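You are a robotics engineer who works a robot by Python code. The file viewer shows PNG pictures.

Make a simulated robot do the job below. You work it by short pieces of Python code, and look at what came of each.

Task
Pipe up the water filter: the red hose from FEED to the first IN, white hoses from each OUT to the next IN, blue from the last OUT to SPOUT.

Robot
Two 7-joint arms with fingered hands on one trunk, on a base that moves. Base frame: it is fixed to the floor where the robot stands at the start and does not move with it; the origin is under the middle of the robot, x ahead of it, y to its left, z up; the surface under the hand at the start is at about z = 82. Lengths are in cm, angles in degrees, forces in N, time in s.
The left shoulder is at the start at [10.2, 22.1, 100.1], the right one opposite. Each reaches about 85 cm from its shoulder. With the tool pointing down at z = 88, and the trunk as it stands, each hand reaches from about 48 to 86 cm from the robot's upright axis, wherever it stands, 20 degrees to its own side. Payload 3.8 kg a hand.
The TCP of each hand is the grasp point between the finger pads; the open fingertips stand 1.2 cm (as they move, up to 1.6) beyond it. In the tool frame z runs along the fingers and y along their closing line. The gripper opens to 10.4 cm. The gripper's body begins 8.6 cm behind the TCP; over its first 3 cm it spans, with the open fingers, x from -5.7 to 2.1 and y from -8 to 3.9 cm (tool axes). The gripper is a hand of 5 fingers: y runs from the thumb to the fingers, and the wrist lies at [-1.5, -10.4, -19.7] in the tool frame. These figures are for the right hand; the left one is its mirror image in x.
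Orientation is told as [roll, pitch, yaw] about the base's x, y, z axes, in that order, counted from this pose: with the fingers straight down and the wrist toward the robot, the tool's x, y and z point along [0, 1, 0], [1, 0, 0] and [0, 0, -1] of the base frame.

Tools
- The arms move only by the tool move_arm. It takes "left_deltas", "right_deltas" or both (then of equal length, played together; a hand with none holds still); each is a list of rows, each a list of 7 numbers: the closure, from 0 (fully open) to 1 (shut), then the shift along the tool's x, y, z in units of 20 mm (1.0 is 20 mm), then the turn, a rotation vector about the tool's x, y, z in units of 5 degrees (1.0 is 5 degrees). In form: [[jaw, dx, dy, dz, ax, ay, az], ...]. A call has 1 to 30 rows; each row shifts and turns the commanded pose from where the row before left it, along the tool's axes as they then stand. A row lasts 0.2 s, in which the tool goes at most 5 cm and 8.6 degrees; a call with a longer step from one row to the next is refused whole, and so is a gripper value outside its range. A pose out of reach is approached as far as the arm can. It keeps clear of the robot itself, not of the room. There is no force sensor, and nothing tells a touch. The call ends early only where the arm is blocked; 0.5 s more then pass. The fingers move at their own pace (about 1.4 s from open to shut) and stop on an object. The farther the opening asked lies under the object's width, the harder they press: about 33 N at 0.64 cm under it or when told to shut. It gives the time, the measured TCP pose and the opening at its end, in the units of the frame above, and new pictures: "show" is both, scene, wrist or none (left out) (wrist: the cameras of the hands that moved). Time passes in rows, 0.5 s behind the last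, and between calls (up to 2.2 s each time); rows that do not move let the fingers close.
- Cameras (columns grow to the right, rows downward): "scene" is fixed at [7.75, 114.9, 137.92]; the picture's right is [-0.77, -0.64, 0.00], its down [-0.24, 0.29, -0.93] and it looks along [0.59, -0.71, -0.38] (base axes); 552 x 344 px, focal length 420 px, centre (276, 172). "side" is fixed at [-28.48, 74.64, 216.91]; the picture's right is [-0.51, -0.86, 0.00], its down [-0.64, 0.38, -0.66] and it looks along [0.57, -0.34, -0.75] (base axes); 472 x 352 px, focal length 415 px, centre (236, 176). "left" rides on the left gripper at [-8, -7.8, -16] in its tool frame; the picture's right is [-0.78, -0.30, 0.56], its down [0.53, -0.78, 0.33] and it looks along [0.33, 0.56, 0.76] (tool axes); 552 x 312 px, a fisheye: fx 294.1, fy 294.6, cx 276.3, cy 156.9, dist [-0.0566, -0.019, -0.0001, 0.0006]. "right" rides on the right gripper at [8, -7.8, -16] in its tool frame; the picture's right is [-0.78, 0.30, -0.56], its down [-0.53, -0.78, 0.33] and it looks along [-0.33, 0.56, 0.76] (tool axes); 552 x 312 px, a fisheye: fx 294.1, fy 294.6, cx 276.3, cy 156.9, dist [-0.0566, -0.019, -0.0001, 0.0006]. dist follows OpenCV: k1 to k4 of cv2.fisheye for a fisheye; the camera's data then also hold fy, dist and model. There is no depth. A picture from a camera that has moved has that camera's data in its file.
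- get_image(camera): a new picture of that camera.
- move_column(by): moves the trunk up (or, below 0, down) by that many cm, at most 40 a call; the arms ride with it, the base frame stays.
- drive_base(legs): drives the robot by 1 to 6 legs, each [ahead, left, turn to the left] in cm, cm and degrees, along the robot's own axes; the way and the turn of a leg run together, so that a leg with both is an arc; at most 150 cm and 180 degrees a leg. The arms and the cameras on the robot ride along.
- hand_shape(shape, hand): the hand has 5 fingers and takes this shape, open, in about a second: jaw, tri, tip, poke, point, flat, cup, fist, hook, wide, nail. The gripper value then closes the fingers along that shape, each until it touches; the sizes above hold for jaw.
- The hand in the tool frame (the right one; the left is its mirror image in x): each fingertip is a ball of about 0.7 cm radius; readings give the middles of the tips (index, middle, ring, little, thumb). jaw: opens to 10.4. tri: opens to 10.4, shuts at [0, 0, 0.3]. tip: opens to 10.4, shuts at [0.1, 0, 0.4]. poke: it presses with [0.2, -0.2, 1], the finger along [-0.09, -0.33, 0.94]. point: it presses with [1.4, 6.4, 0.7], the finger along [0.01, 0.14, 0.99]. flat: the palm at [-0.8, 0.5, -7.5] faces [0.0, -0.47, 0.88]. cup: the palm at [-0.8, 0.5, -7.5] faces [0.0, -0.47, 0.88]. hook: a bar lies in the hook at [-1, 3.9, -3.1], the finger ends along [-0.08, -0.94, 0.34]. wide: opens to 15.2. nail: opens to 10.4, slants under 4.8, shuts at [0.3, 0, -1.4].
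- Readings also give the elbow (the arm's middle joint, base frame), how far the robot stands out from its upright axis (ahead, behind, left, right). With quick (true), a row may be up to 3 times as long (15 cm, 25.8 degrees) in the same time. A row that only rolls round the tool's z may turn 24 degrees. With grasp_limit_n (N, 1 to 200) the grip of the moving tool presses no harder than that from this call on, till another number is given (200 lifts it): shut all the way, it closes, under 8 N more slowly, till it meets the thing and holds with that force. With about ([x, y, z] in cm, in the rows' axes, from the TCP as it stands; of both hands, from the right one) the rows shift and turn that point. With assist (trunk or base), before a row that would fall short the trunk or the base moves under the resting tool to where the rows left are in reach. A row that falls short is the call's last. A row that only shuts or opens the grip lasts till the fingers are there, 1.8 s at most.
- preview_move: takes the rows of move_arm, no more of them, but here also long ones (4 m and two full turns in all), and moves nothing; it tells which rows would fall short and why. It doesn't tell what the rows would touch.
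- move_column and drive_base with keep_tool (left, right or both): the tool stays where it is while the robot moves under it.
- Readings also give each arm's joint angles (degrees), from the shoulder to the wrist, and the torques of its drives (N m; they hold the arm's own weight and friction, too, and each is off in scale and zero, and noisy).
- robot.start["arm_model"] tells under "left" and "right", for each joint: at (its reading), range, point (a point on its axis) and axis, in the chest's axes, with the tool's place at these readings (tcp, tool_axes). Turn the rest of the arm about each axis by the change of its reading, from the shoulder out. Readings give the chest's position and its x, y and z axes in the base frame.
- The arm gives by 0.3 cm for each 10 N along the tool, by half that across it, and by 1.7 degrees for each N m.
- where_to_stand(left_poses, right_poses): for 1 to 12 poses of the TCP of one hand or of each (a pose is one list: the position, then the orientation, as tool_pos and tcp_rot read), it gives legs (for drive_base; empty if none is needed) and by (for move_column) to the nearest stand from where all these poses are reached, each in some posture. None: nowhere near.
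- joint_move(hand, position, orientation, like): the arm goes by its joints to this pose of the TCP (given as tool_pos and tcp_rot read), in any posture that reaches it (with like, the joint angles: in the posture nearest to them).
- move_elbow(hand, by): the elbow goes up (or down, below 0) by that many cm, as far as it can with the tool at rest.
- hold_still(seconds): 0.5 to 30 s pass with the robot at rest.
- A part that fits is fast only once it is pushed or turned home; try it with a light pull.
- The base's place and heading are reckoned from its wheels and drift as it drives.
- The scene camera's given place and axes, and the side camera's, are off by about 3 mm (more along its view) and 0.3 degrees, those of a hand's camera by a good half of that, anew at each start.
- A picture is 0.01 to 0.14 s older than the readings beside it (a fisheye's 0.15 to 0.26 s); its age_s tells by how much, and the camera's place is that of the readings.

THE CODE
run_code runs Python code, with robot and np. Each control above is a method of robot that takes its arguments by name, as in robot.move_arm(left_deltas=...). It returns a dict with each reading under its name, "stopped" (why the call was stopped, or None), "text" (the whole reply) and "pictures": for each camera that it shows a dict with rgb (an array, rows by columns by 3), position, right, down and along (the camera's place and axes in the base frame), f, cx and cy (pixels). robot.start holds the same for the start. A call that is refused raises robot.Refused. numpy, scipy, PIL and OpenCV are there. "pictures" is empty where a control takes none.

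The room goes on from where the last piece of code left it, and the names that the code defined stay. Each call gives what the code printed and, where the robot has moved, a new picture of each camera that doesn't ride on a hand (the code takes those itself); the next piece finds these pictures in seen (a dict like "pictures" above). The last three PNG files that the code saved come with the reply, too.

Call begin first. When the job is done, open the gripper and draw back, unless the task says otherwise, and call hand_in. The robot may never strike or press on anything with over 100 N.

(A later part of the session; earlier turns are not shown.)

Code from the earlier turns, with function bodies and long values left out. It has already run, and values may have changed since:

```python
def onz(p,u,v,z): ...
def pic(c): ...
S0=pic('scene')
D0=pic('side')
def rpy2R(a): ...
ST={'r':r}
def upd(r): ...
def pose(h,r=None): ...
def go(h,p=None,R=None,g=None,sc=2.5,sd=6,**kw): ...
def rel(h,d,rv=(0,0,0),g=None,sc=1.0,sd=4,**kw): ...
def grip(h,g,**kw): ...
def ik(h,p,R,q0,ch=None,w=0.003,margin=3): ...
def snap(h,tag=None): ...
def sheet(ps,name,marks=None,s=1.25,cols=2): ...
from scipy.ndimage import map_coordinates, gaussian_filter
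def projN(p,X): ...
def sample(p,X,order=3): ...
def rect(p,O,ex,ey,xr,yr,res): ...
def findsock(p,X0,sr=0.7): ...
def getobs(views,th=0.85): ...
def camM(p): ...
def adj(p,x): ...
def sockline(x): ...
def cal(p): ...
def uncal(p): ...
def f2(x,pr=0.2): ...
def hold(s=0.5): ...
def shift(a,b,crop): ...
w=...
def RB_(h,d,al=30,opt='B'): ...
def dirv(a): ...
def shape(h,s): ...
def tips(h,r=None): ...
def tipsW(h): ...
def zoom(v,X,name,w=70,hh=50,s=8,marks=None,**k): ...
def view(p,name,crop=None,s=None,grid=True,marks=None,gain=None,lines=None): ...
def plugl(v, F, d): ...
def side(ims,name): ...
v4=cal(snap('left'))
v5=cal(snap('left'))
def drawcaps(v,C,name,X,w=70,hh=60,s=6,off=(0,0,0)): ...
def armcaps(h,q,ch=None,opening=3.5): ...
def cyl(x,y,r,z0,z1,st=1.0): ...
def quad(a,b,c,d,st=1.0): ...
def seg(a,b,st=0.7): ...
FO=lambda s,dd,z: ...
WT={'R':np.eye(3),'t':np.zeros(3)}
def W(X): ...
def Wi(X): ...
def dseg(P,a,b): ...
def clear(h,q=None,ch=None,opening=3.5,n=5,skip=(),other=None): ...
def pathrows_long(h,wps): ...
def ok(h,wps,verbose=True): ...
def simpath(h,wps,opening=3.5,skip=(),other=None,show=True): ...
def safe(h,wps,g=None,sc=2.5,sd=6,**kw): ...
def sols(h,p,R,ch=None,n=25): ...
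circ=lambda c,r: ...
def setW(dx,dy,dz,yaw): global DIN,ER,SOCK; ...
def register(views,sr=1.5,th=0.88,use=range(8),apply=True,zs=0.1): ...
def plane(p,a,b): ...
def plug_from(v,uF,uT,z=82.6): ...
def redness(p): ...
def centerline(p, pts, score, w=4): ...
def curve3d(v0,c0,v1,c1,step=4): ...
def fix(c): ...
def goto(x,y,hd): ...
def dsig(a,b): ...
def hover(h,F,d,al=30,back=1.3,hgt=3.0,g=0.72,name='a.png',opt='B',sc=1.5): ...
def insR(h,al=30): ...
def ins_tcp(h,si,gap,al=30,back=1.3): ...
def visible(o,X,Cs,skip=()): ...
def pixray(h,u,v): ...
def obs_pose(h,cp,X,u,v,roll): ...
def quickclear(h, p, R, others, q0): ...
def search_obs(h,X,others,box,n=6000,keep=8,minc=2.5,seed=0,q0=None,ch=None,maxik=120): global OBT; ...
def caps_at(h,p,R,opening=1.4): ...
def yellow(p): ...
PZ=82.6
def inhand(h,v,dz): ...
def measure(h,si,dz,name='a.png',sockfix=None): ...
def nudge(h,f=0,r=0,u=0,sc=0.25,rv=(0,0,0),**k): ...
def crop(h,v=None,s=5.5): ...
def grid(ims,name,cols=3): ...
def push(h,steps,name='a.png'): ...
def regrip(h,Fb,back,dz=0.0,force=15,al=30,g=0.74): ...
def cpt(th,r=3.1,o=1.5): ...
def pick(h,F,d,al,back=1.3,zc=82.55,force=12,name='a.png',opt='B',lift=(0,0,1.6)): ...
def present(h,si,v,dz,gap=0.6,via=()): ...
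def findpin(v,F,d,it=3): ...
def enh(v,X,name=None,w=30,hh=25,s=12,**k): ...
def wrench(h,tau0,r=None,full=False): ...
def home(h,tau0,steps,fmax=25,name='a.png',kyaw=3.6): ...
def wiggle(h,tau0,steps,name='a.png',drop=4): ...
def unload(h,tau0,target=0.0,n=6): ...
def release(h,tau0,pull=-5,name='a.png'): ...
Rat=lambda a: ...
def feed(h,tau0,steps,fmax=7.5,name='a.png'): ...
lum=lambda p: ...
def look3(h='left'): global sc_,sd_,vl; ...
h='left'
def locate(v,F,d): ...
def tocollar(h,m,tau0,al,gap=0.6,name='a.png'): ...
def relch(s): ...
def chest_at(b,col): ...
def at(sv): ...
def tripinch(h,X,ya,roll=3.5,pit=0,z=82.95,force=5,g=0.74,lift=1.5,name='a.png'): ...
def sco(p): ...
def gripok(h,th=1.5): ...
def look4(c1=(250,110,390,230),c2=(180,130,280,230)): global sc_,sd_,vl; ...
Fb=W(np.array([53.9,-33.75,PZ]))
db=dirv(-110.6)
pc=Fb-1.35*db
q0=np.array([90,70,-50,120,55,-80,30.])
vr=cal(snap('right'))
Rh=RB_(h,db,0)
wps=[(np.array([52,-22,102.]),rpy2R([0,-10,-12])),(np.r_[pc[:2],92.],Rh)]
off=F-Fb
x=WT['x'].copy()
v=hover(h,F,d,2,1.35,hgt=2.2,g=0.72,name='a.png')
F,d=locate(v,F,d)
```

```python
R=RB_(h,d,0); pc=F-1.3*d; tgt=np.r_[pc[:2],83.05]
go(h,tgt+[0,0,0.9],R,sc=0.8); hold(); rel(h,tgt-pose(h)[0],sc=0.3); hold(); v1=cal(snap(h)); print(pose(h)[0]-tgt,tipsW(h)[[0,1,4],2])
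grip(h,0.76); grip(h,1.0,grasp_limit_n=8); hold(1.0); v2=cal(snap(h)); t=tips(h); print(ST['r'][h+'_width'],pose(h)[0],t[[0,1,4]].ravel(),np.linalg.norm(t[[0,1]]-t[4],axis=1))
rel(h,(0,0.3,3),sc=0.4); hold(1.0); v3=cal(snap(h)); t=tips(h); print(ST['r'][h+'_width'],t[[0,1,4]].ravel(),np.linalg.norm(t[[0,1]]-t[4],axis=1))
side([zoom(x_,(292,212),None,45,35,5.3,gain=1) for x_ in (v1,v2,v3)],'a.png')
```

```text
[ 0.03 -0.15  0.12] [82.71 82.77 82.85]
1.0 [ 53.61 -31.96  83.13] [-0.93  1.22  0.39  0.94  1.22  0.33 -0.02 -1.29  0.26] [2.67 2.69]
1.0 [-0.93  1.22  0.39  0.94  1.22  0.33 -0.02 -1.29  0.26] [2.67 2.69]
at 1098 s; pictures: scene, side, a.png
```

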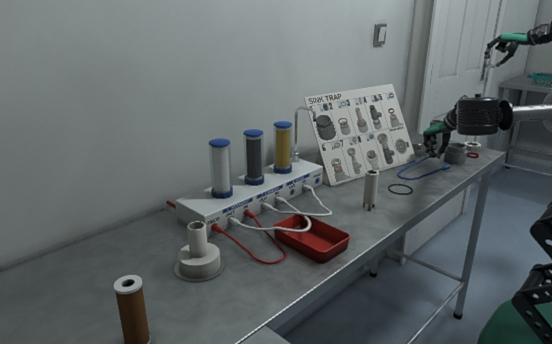

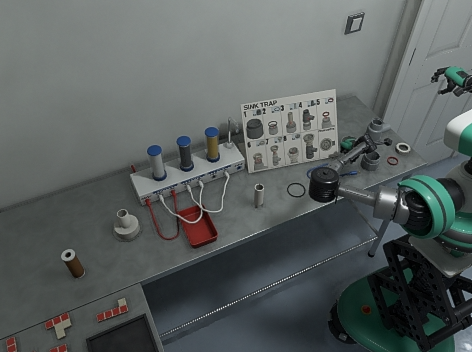

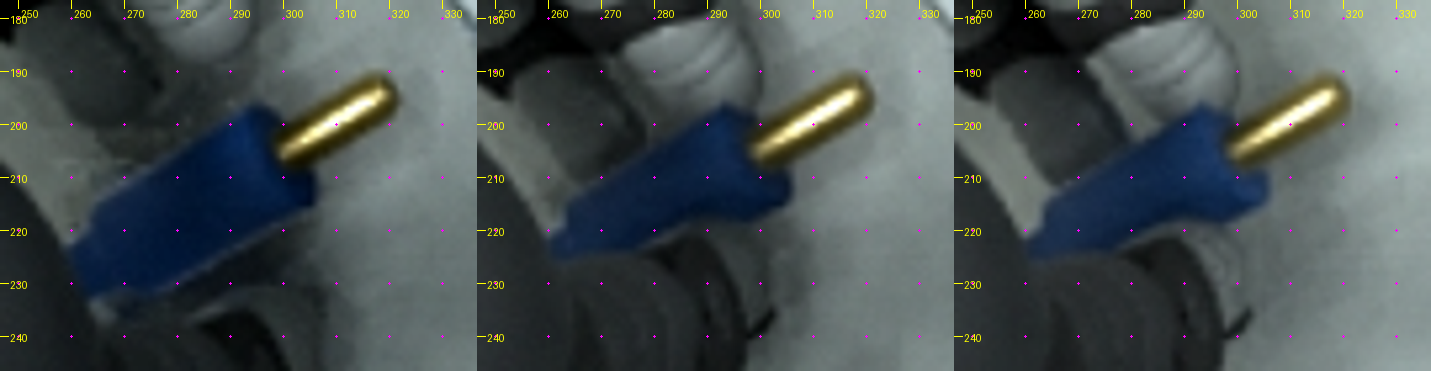

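```python
ims=[]
for p_,rp in (((53.5,-28,93),(0,-3,-18)),((53.5,-24,102),(0,-8,-12)),((53.5,-22,111),(0,-15,-6)),((53.5,-21,119),(0,-22,0))):
    safe(h,[(np.array(p_,float),rpy2R(list(rp)))],sc=0.7,sd=3); hold(); g_=gripok(h,2.4)
    ims.append(view(fix('scene'),None,(380,40,490,210),3.4,gain=1))
    if not g_: break
side(ims,'a.png'); view(fix('side'),'b.png',(250,90,400,220),6,gain=1)
```

```text
[ 53.38 -28.    93.12] [2.68 2.82]
[ 53.76 -23.93 102.02] [2.53 2.57]
[ 53.28 -21.97 110.93] [2.66 2.74]
[ 53.37 -21.08 118.98] [2.8  2.82]
at 1114 s; pictures: scene, side, a.png, b.png
```

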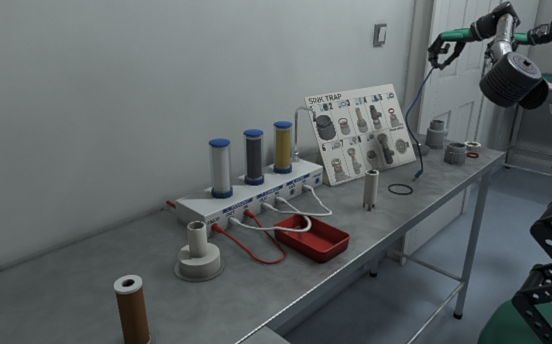

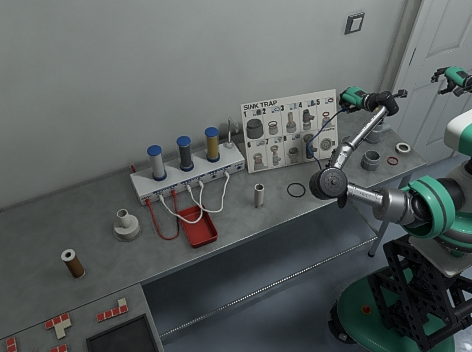

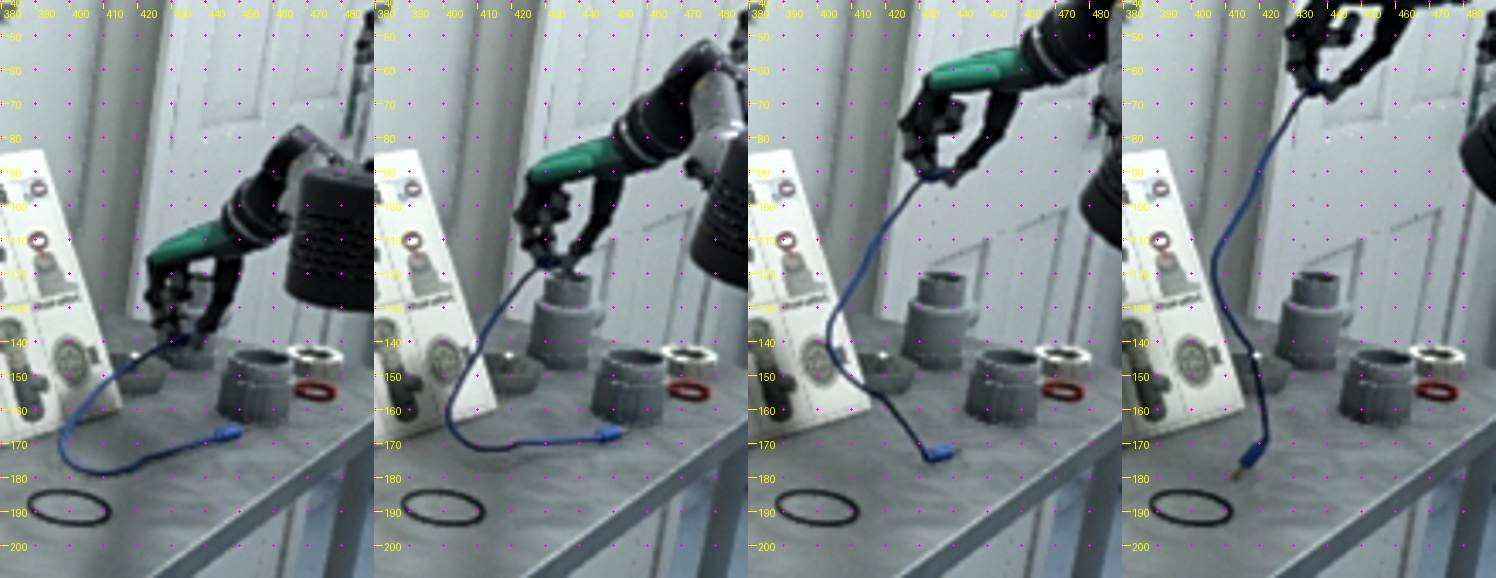

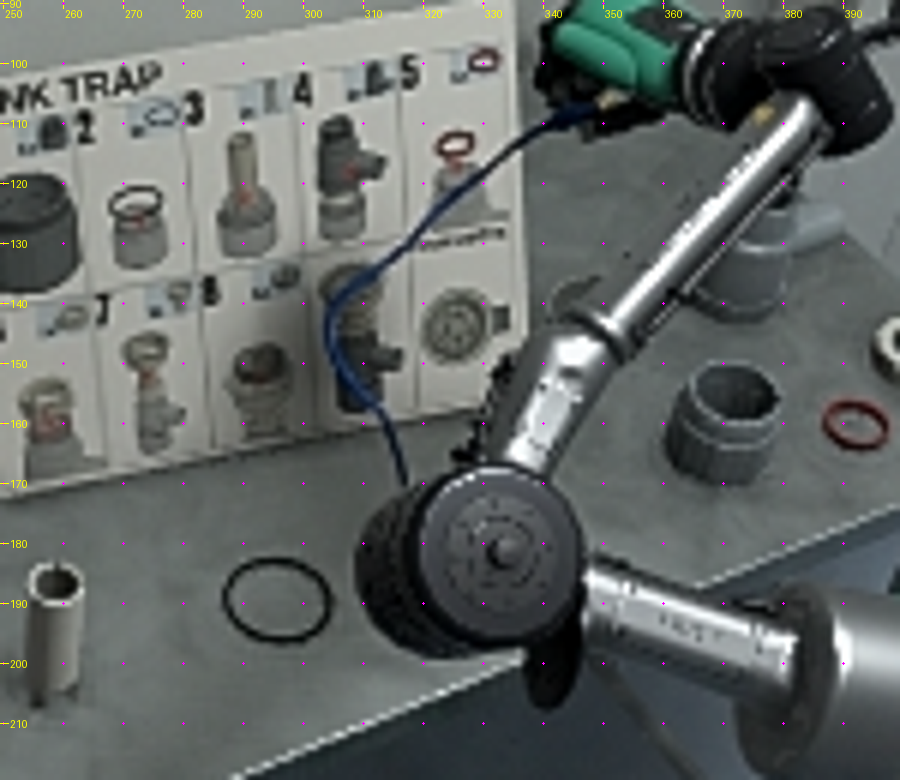

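```python
i0=crop(h)
safe(h,[(np.array([53.5,-19,128.]),rpy2R([0,-28,0]))],sc=0.6,sd=3); hold(2); gripok(h,2.4); i1=crop(h)
r=upd(robot.move_column(by=8)); print(r['stopped'],r['chest position']); hold(3); gripok(h,2.4); i2=crop(h)
side([i0,i1,i2],'b.png')
sc_=fix('scene'); sd_=fix('side'); side([view(sc_,None,(370,0,500,200),4,gain=1),view(sd_,None,(270,30,420,210),4.4,gain=1)],'a.png'); print(tips(h)[[0,1,4]])
```

```text
[ 53.61 -18.83 128.06] [2.65 2.6 ]
None [1.49, -34.12, 122.42]
[ 53.58 -18.87 136.04] [1.11 1.18]
[[-0.83  0.34  0.34]
 [ 0.77  0.49  0.35]
 [ 0.   -0.4   0.33]]
at 1128 s; pictures: scene, side, b.png, a.png
```

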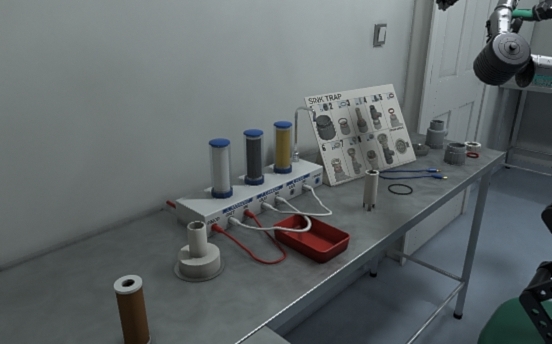

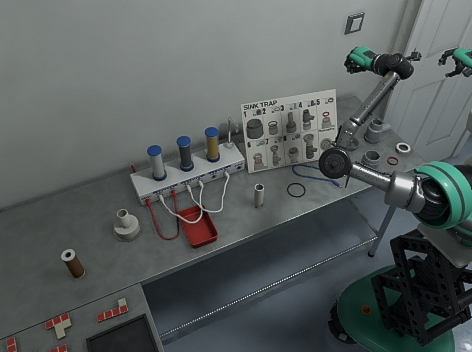

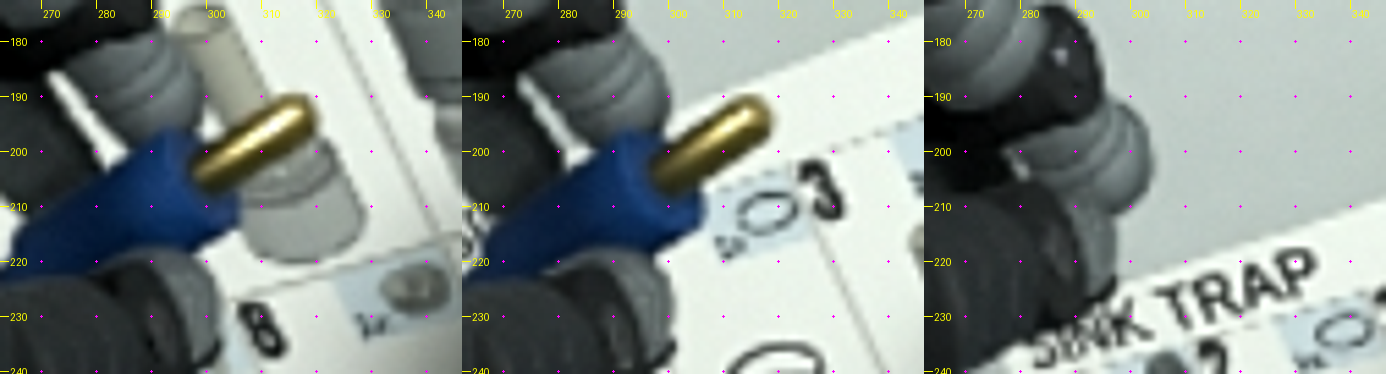

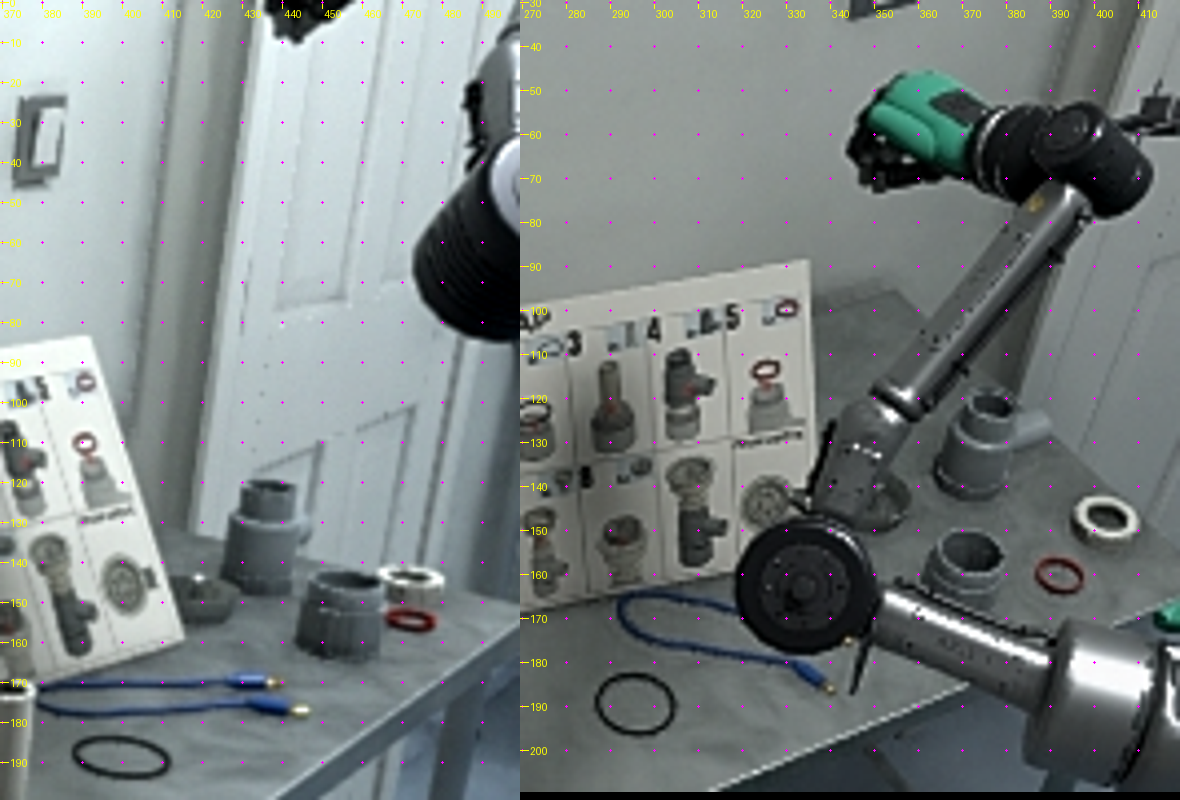

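```python
grip(h,0.7)
r=upd(robot.move_column(by=-8)); print(r['chest position'])
wps=[(np.array([50,-10,104.]),rpy2R([0,-5,-30]))]
simpath(h,wps,other=armcaps('right',ST['r']['right_joint angles'])); safe(h,wps,sc=2.5); hold()
v=cal(snap(h)); view(v,'b.png',s=2.4); sc_=fix('scene'); sd_=fix('side')
def cmp(c,crop,s,name):
    a=S0 if c=='scene' else D0; b=pic(c)
    side([view(a,None,crop,s,gain=1),view(b,None,crop,s,gain=1)],name)
cmp('scene',(350,120,490,220),5.3,'a.png')
```

```text
[3.6, -34.31, 114.07]
[ 50. -10. 104.] q [ 36.  50.   6. 125.  69. -98.   7.] err 0.0 [(21.1, 'elbow', 'tube'), (21.1, 'idx2', 'card'), (21.5, 'idx1', 'card'), (22.5, 'curl', 'card')]
at 1136 s; pictures: scene, side, b.png, a.png
```

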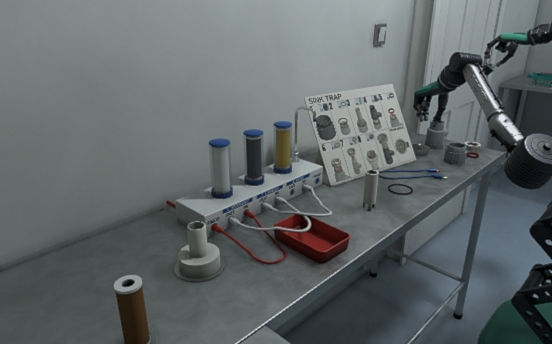

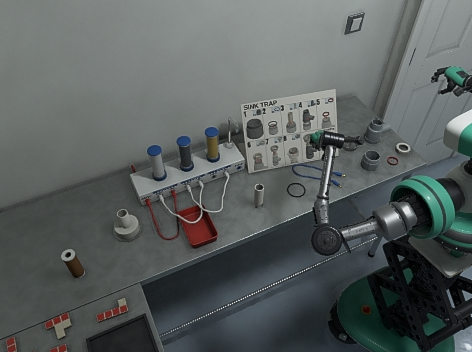

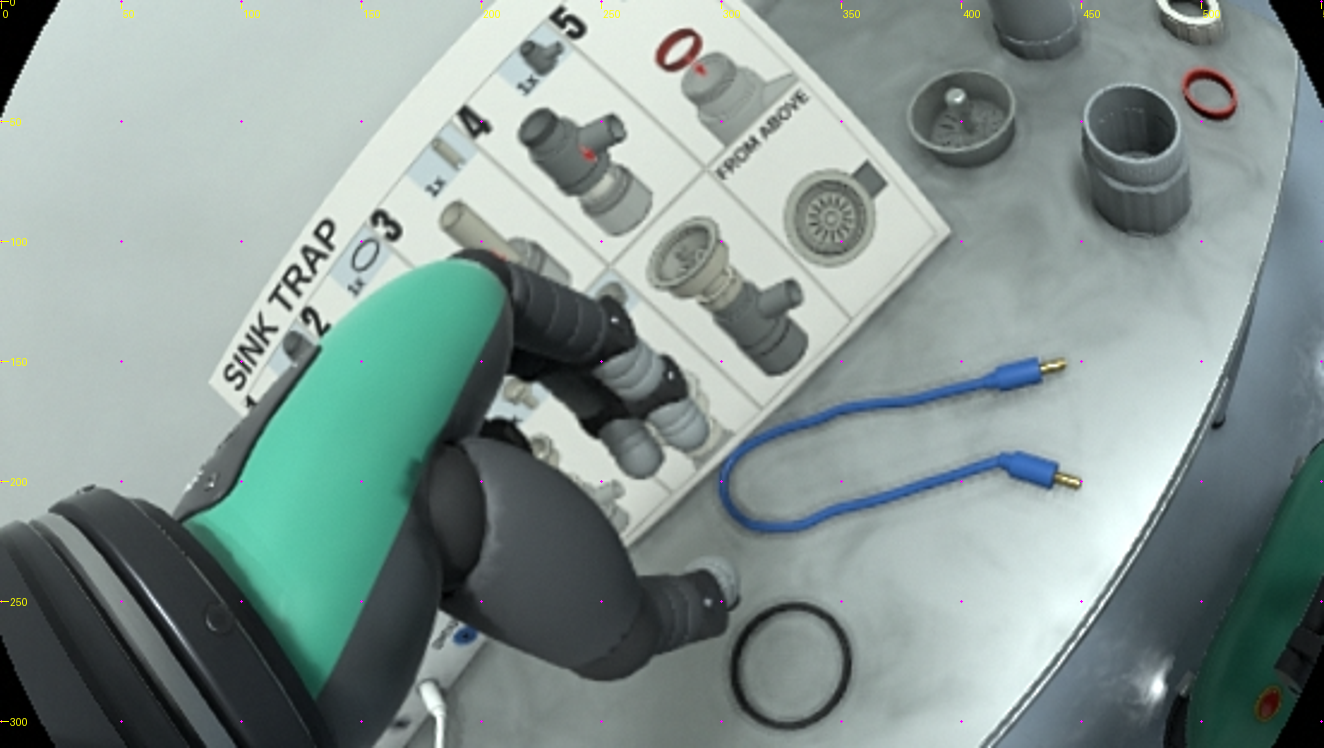

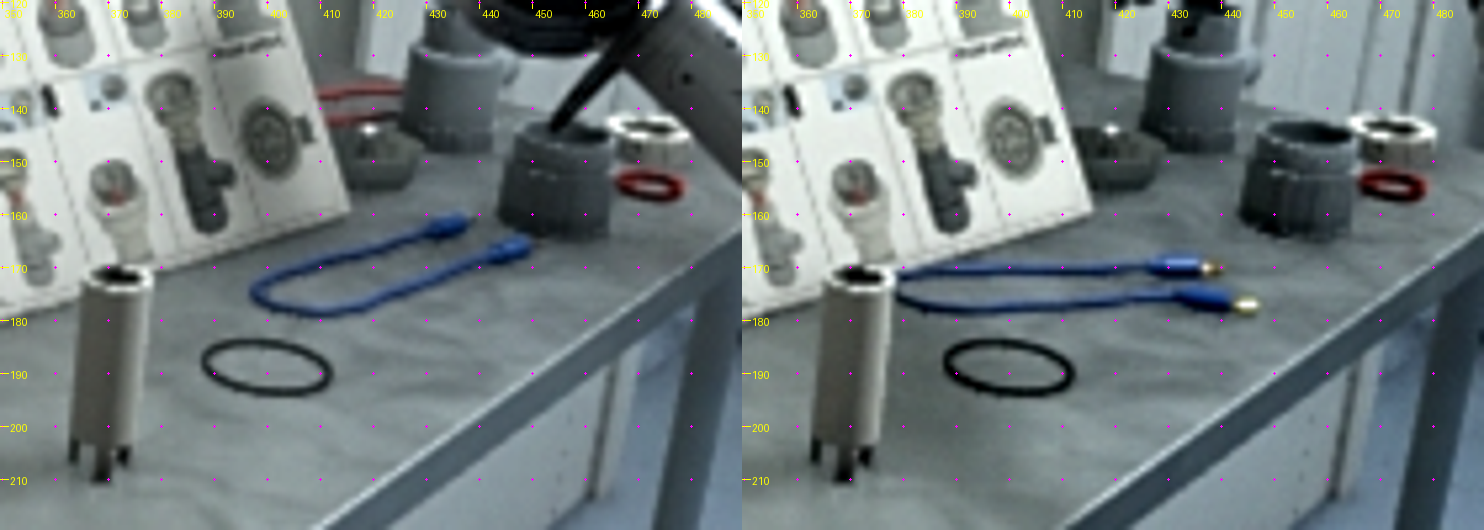

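```python
grid([view(x_,None,s=1.25,grid=False) for x_ in (w,v4,v5)],'a.png',2)
pts=[(441,152.5),(432,154.3),(411,159),(385,165.5),(355,170),(325,179),(307,190),(301.5,203),(308,215),(325,219.5),(345,213),(380,203.5),(417,191.5)]
PB=np.array([onz(v,*q_,82.35) for q_ in pts]); print(PB[:,:2].round(1).tolist())
print('near plug',onz(v,439,198.5,PZ),onz(v,448,201,PZ),onz(v,419,191.5,PZ))
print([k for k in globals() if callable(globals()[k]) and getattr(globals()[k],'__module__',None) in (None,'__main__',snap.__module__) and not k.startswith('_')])
```

```text
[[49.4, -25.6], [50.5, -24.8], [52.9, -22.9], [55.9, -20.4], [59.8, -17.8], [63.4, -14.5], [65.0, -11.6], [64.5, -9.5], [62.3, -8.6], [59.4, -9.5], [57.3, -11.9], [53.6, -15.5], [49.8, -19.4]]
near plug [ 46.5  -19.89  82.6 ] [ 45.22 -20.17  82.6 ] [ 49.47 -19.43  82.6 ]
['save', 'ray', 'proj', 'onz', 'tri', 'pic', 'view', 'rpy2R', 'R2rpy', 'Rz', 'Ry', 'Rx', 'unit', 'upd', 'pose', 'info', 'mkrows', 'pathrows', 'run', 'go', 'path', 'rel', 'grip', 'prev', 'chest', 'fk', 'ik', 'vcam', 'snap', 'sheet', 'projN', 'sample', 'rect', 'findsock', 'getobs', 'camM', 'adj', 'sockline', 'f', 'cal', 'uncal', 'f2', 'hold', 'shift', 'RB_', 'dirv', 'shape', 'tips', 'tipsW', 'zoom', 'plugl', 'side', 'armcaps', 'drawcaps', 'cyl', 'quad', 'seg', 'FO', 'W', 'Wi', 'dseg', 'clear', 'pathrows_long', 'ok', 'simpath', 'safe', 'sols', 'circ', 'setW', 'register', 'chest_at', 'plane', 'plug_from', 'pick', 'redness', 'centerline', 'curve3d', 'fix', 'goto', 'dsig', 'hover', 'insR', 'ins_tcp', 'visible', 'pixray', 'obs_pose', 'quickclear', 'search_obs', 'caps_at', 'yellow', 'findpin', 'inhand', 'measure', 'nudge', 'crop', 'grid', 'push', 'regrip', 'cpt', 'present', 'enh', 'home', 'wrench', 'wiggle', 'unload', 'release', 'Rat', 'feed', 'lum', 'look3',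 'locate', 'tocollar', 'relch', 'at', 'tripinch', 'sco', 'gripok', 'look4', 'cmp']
at 1136 s; pictures: a.png
```

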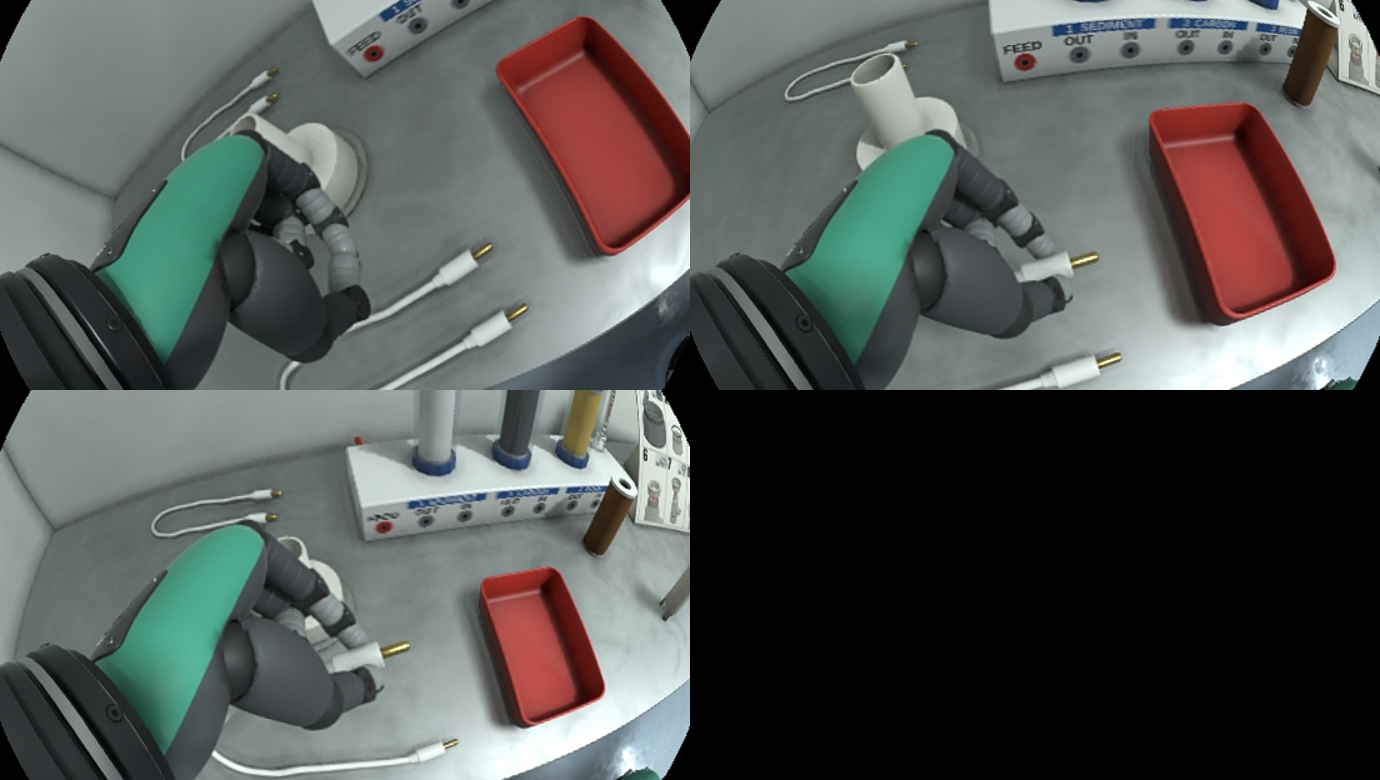

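```python
Fn=onz(v,439,198.5,PZ); dn=dsig(onz(v,448,201,PZ),onz(v,419,191.5,PZ)); print(Fn,np.degrees(np.arctan2(dn[1],dn[0])))
safe('left',[(np.array([52,4,108.]),rpy2R([0,-15,-25]))])
pcn=Fn-1.3*dn; ya=np.degrees(np.arctan2(dn[1],dn[0]))+270; print(ya)
LC=armcaps('left',ST['r']['left_joint angles'])
wpsR=[(np.array([48,-45,108.]),rpy2R([0,-15,35])),(np.array([48,-24,98.]),rpy2R([0,-3,85])),(np.r_[pcn[:2],88.],rpy2R([0,0,ya])),(np.r_[pcn[:2],83.1],rpy2R([0,0,ya])),(np.array([46.5,-21.5,90.]),rpy2R([0,0,50]))]
qr=simpath('right',wpsR,other=LC); print(ok('right',wpsR))
RC=armcaps('right',qr,opening=1.4)
simpath('left',[(np.array([56,-10,96.]),rpy2R([0,0,-45])),(np.array([56.5,-12.5,84.]),rpy2R([10,0,-45]))],other=RC)
```

```text
[ 46.5  -19.89  82.6 ] -170.15608654095055
99.84391345904945
[ 48. -45. 108.] q [ 58.  34. -22. 129.  58. -93.  20.] err 0.0 [(17.5, 'idx2', 'pipe'), (17.8, 'th2', 'pipe'), (18.1, 'th2', 'cup'), (21.9, 'idx1', 'pipe')]
[ 48. -24.  98.] q [ 68.   5. -47.  92.  69. -88. -21.] err 0.0 [(11.2, 'th2', 'cup'), (12.4, 'elbow', 'table'), (13.6, 'th1', 'cup'), (13.9, 'idx2', 'cup')]
[ 47.78 -19.67  88.  ] q [ 65.  -3. -55.  76.  70. -83. -42.] err 0.0 [(8.2, 'idx1', 'table'), (8.7, 'curl', 'table'), (8.9, 'th1', 'table'), (10.4, 'th1', 'cup')]
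[ 47.78 -19.67  83.1 ] q [ 61.  -2. -57.  73.  68. -78. -46.] err 0.0 [(3.3, 'idx1', 'table'), (3.8, 'curl', 'table'), (4.0, 'th1', 'table')]
[ 46.5 -21.5  90. ] q [ 55.   2. -56. 102.  35. -86.  16.] err 0.0 [(5.0, 'idx1', 'table'), (5.5, 'curl', 'table'), (5.7, 'th1', 'table')]
True
[ 56. -10.  96.] q [ 42.  54. -13. 107.  75. -85. -14.] err 0.0 [(9.2, 'idx1', 'o_palm2'), (9.5, 'idx2', 'o_palm2'), (9.5, 'palm1', 'o_palm1'), (10.9, 'idx1', 'o_palm1')]
[ 56.5 -12.5  84. ] q [ 28.  52. -20. 111.  56. -67. -15.] err 0.0 [(2.1, 'cam', 'o_palm1'), (3.0, 'cam', 'o_idx1'), (3.5, 'strut', 'o_palm1'), (6.6, 'palm1', 'o_palm1')]
at 1138 s; pictures: scene, side
```

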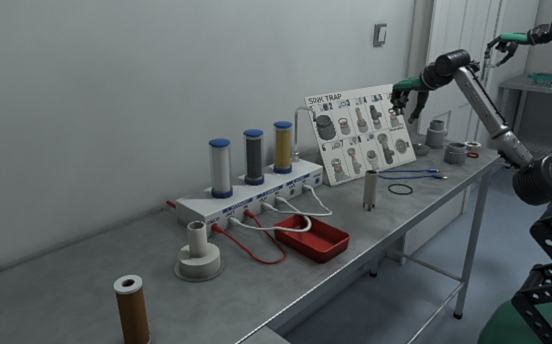

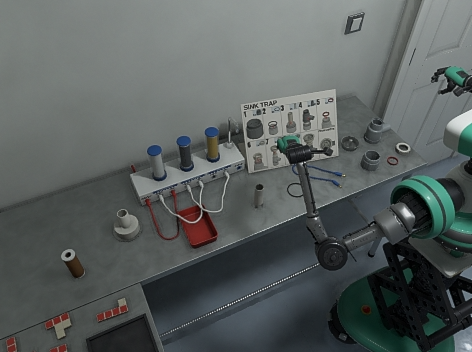

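```python
grip('right',0.72)
safe('right',wpsR[:2]+[(np.r_[pcn[:2],86.],rpy2R([0,0,ya]))],sc=2.2,sd=7); hold()
vr=cal(snap('right')); print(clear('right',n=4,other=LC))
F,d=locate(vr,Fn,dn); zoom(vr,F-0.5*d,'a.png',55,40,10,lines=plugl(vr,F,d),gain=1,marks=[np.r_[t[:2],82.7] for t in tipsW('right')[[0,1,4]]]); print(tips('right')[[0,1,4]])
```

```text
[(6.3, 'idx1', 'table'), (6.8, 'curl', 'table'), (7.0, 'th1', 'table'), (8.0, 'curl2', 'table')]
F [ 46.6  -19.63  82.6 ] dir -169.3
[[ 0.83  2.07  0.44]
 [-0.87  2.1   0.38]
 [ 0.08 -2.15  0.26]]
at 1146 s; pictures: scene, side, a.png
```

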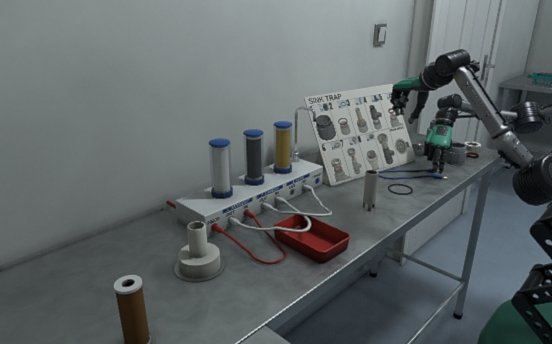

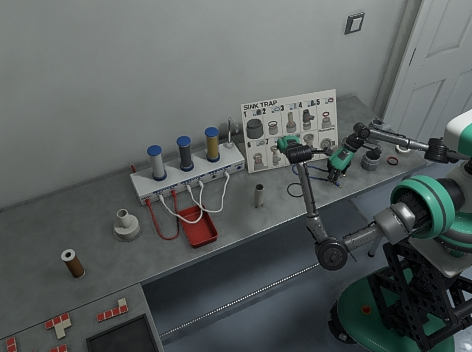

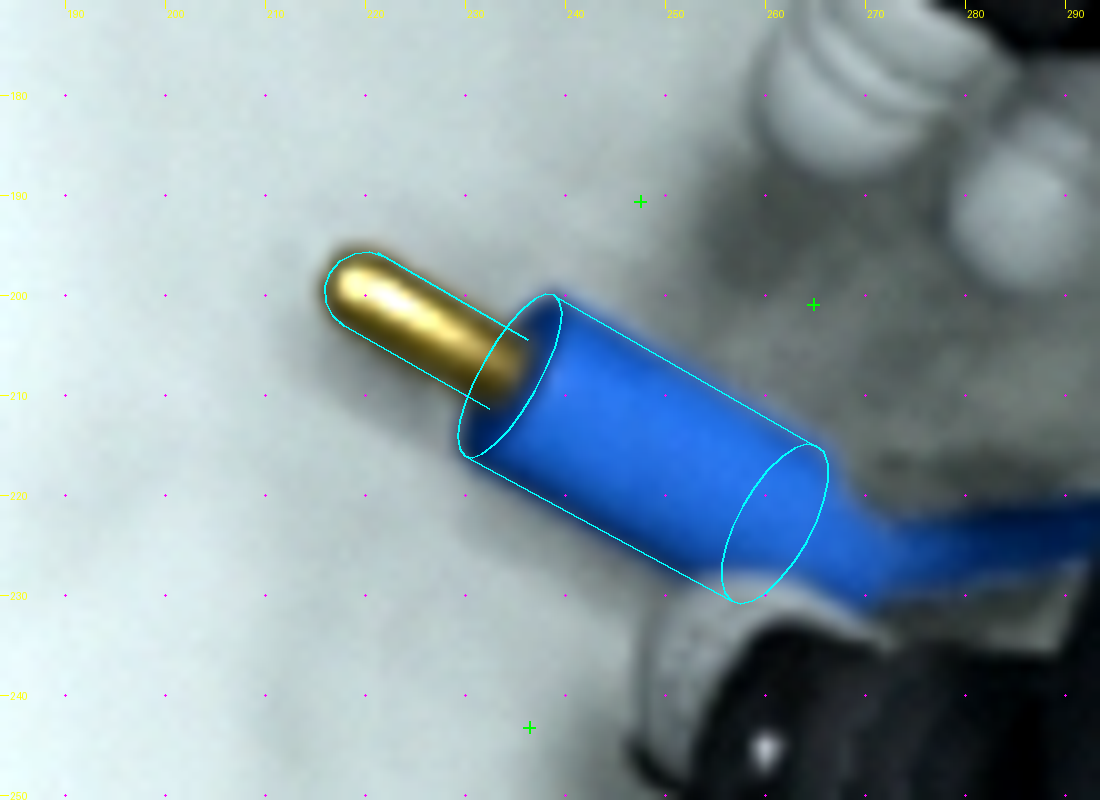

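```python
ya=np.degrees(np.arctan2(d[1],d[0]))+270; R=rpy2R([0,0,ya]); pc=F-1.3*d; tgt=np.r_[pc[:2],83.0]
for yy in (100,80,60):
    qr,e=ik('right',np.array([46.5,-21.5,90.]),rpy2R([0,0,yy]),np.array(ST['r']['right_joint angles'])); RC=armcaps('right',qr,opening=1.4)
    ql,e=ik('left',np.array([55.5,-13,85.]),rpy2R([-18,0,-45]),np.array([28,52,-20,111,56,-67,-15.])); print(yy,e,clear('left',ql,n=4,other=RC))
hr='right'
go(hr,tgt+[0,0,1.0],R,sc=0.8); hold(); rel(hr,tgt-pose(hr)[0],sc=0.3); hold(); v1=cal(snap(hr)); print(pose(hr)[0]-tgt,tipsW(hr)[[0,1,4],2])
grip(hr,0.76); grip(hr,1.0,grasp_limit_n=7); hold(0.5); v2=cal(snap(hr)); gripok(hr,2.4)
safe(hr,[(np.array([47.2,-20.5,86.5]),rpy2R([0,0,92])),(np.array([46.5,-21.5,90.]),rpy2R([0,0,80]))],sc=0.7,sd=3); hold(); v3=cal(snap(hr)); gripok(hr,2.4)
side([zoom(x_,(260,212),None,45,35,5.3,gain=1) for x_ in (v1,v2,v3)],'c.png')
sc_=fix('scene'); sd_=fix('side'); vl=cal(snap('left')); view(vl,'b.png',s=2.4); side([view(sc_,None,(370,130,470,200),8,gain=1),view(sd_,None,(280,140,370,210),8,gain=1)],'a.png')
```

```text
100 0.001771080780904838 [(4.8, 'curl', 'table'), (5.2, 'idx1', 'table'), (5.7, 'th1', 'table'), (5.8, 'curl', 'card')]
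80 0.001771080780904838 [(4.8, 'curl', 'table'), (5.2, 'idx1', 'table'), (5.7, 'th1', 'table'), (5.8, 'curl', 'card')]
60 0.001771080780904838 [(4.8, 'curl', 'table'), (5.2, 'idx1', 'table'), (5.7, 'th1', 'table'), (5.8, 'curl', 'card')]
[-0.11 -0.08  0.26] [82.92 82.88 83.  ]
[ 47.9  -19.36  83.16] [2.74 2.61]
[ 46.49 -21.57  90.1 ] [2.76 2.68]
at 1155 s; pictures: scene, side, c.png, b.png, a.png
```

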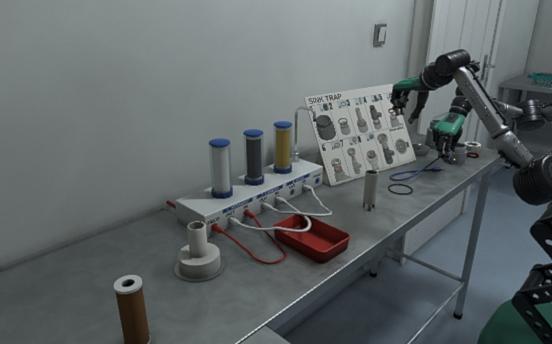

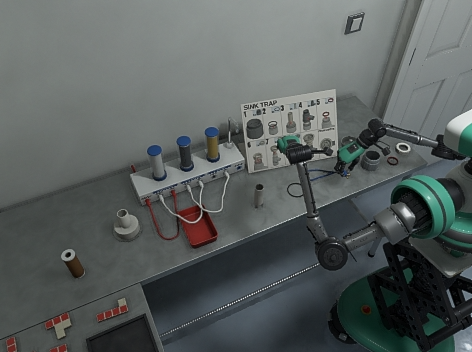

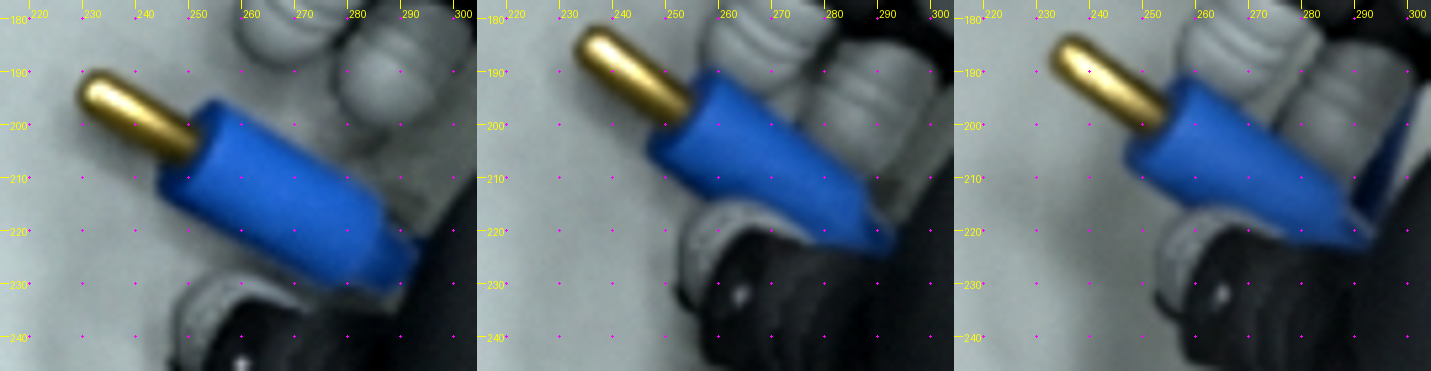

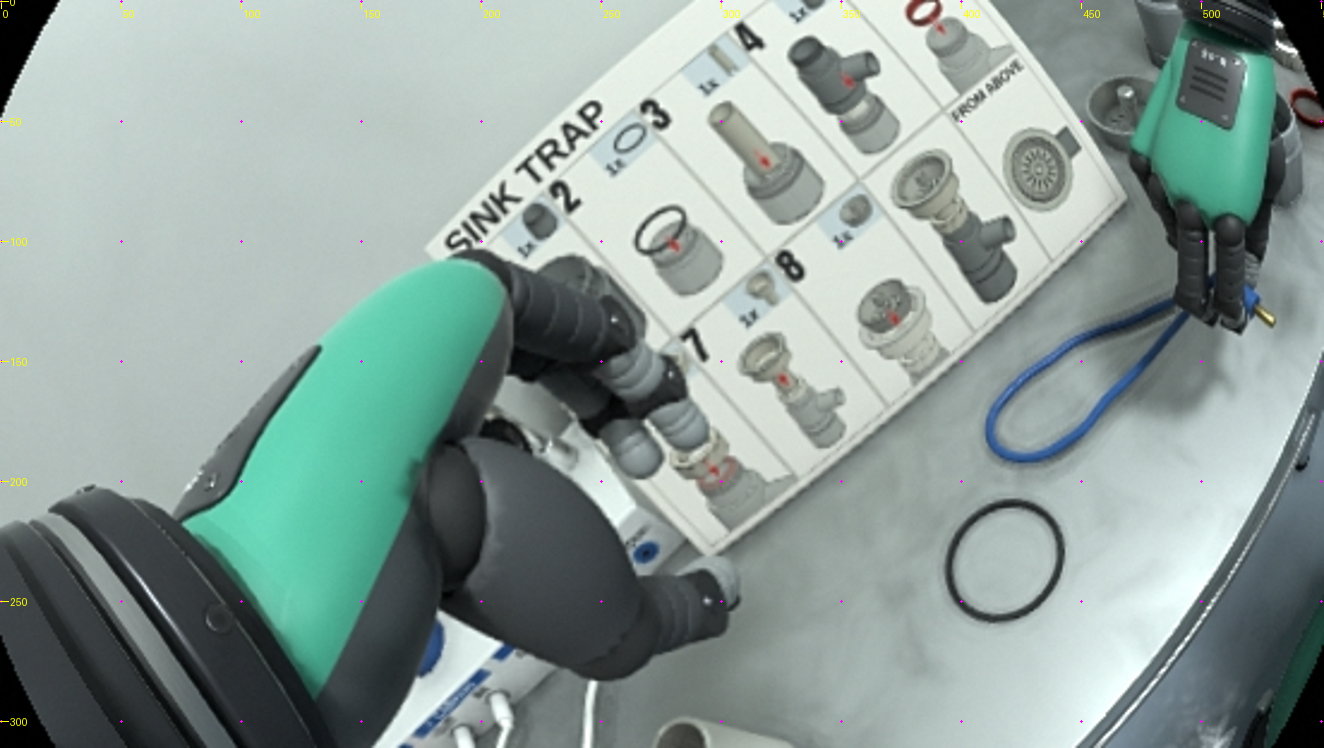

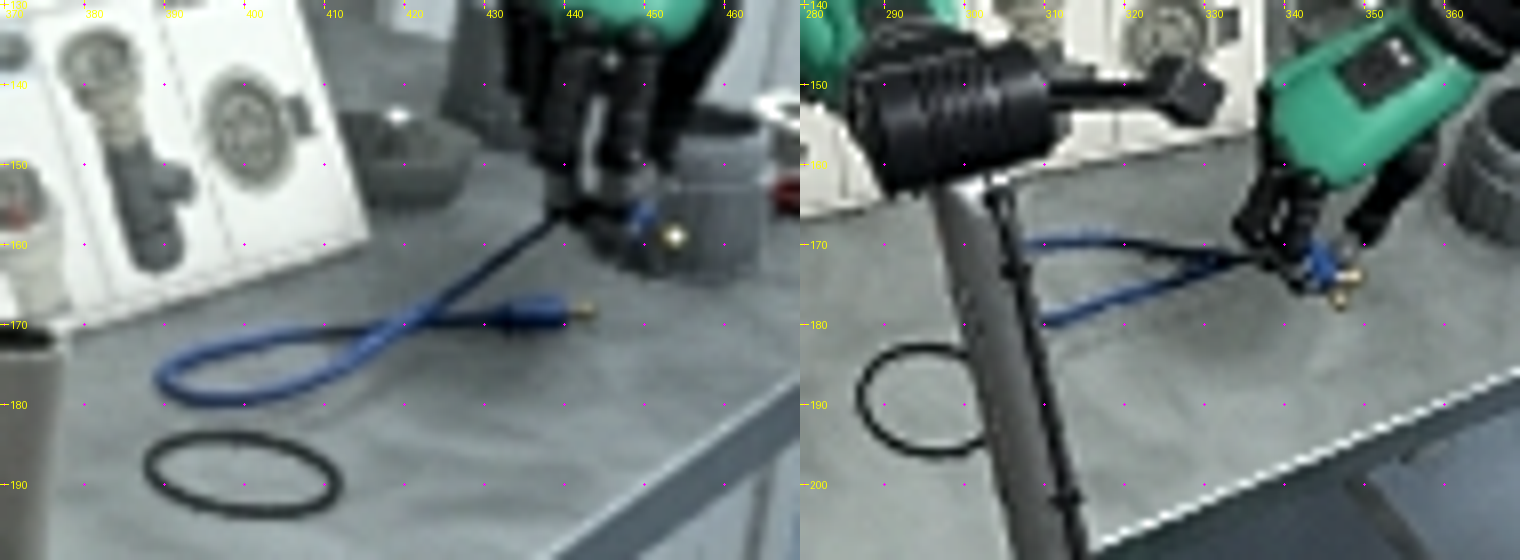

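```python
def blue(p):
    a=np.asarray(p['rgb']).astype(float); return a[...,2]-a[...,0]
cl=centerline(vl,[(491,133),(477,151),(462,166),(449,180),(437,188.5),(425,190.5)],blue(vl),4)
g=np.asarray(sc_['rgb']).astype(float); cs=centerline(sc_,[(438,157),(430,163),(421,169.5),(412,175),(404,178.5),(396,179.3)],-(g[...,0]-gaussian_filter(g[...,0],5)),2.5)
Xh,e=curve3d(vl,cl,sc_,cs,7); print(Xh.round(1).tolist(),e.round(1))
print('far leg',[onz(vl,*q_,82.35).round(1) for q_ in ((470,133),(450,141),(430,153),(416,167),(412,180))])
```

```text
[[50.1, -20.0, 86.7], [50.6, -19.2, 86.2], [51.1, -18.3, 85.8], [51.5, -17.5, 85.3], [51.9, -16.6, 84.9], [52.4, -15.7, 84.6], [52.9, -14.8, 84.2], [53.3, -13.9, 83.9], [53.5, -13.0, 83.5], [54.0, -12.0, 83.2], [54.6, -11.2, 82.8], [55.2, -10.4, 82.5], [56.0, -9.6, 82.2]] [0.3 0.1 0.  0.7 0.9 0.2 1.  0.8 0.1 0.3 0.3 0.  0.2]
far leg [array([ 55.3, -21.1,  82.4]), array([ 57.8, -18.3,  82.4]), array([ 59.9, -14.8,  82.4]), array([ 60.6, -11.6,  82.4]), array([59.8, -9.4, 82.4])]
at 1155 s; pictures: none, as the robot has not moved
```

```python
h='left'; RC=armcaps('right',ST['r']['right_joint angles'],opening=1.4)
Rl=rpy2R([-20,0,-26]); Xp=np.array([53.0,-14.5,84.1])
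wps=[(Xp-Rl[:,2]*12+[0,3,0],Rl),(Xp-Rl[:,2]*4.0,Rl)]
simpath(h,wps+[(Xp,Rl)],other=RC)
safe(h,wps,sc=2.0); hold(); va=cal(snap(h)); gripok('right',2.4)
view(va,'a.png',(200,100,480,312),5,marks=list(Xh))
```

```text
[54.8  -7.81 95.38] q [ 31.  55.  -2. 104.  82. -82.   3.] err 0.0 [(10.3, 'idx2', 'o_palm2'), (10.4, 'idx2', 'o_curl'), (10.8, 'idx1', 'o_palm2'), (15.0, 'th2', 'o_palm1')]
[ 53.6  -13.27  87.86] q [ 23.  50.  -7. 109.  73. -73.   5.] err 0.0 [(6.0, 'cam', 'o_palm1'), (6.1, 'palm1', 'o_palm2'), (6.4, 'palm1', 'o_curl'), (8.0, 'idx1', 'o_curl')]
[ 53.  -14.5  84.1] q [ 19.  48.  -8. 109.  70. -69.   4.] err 0.0 [(2.9, 'cam', 'o_palm1'), (3.3, 'cam', 'o_idx1'), (3.7, 'curl', 'table')]
[ 46.46 -21.53  90.11] [2.81 2.76]
at 1158 s; pictures: scene, side, a.png
```

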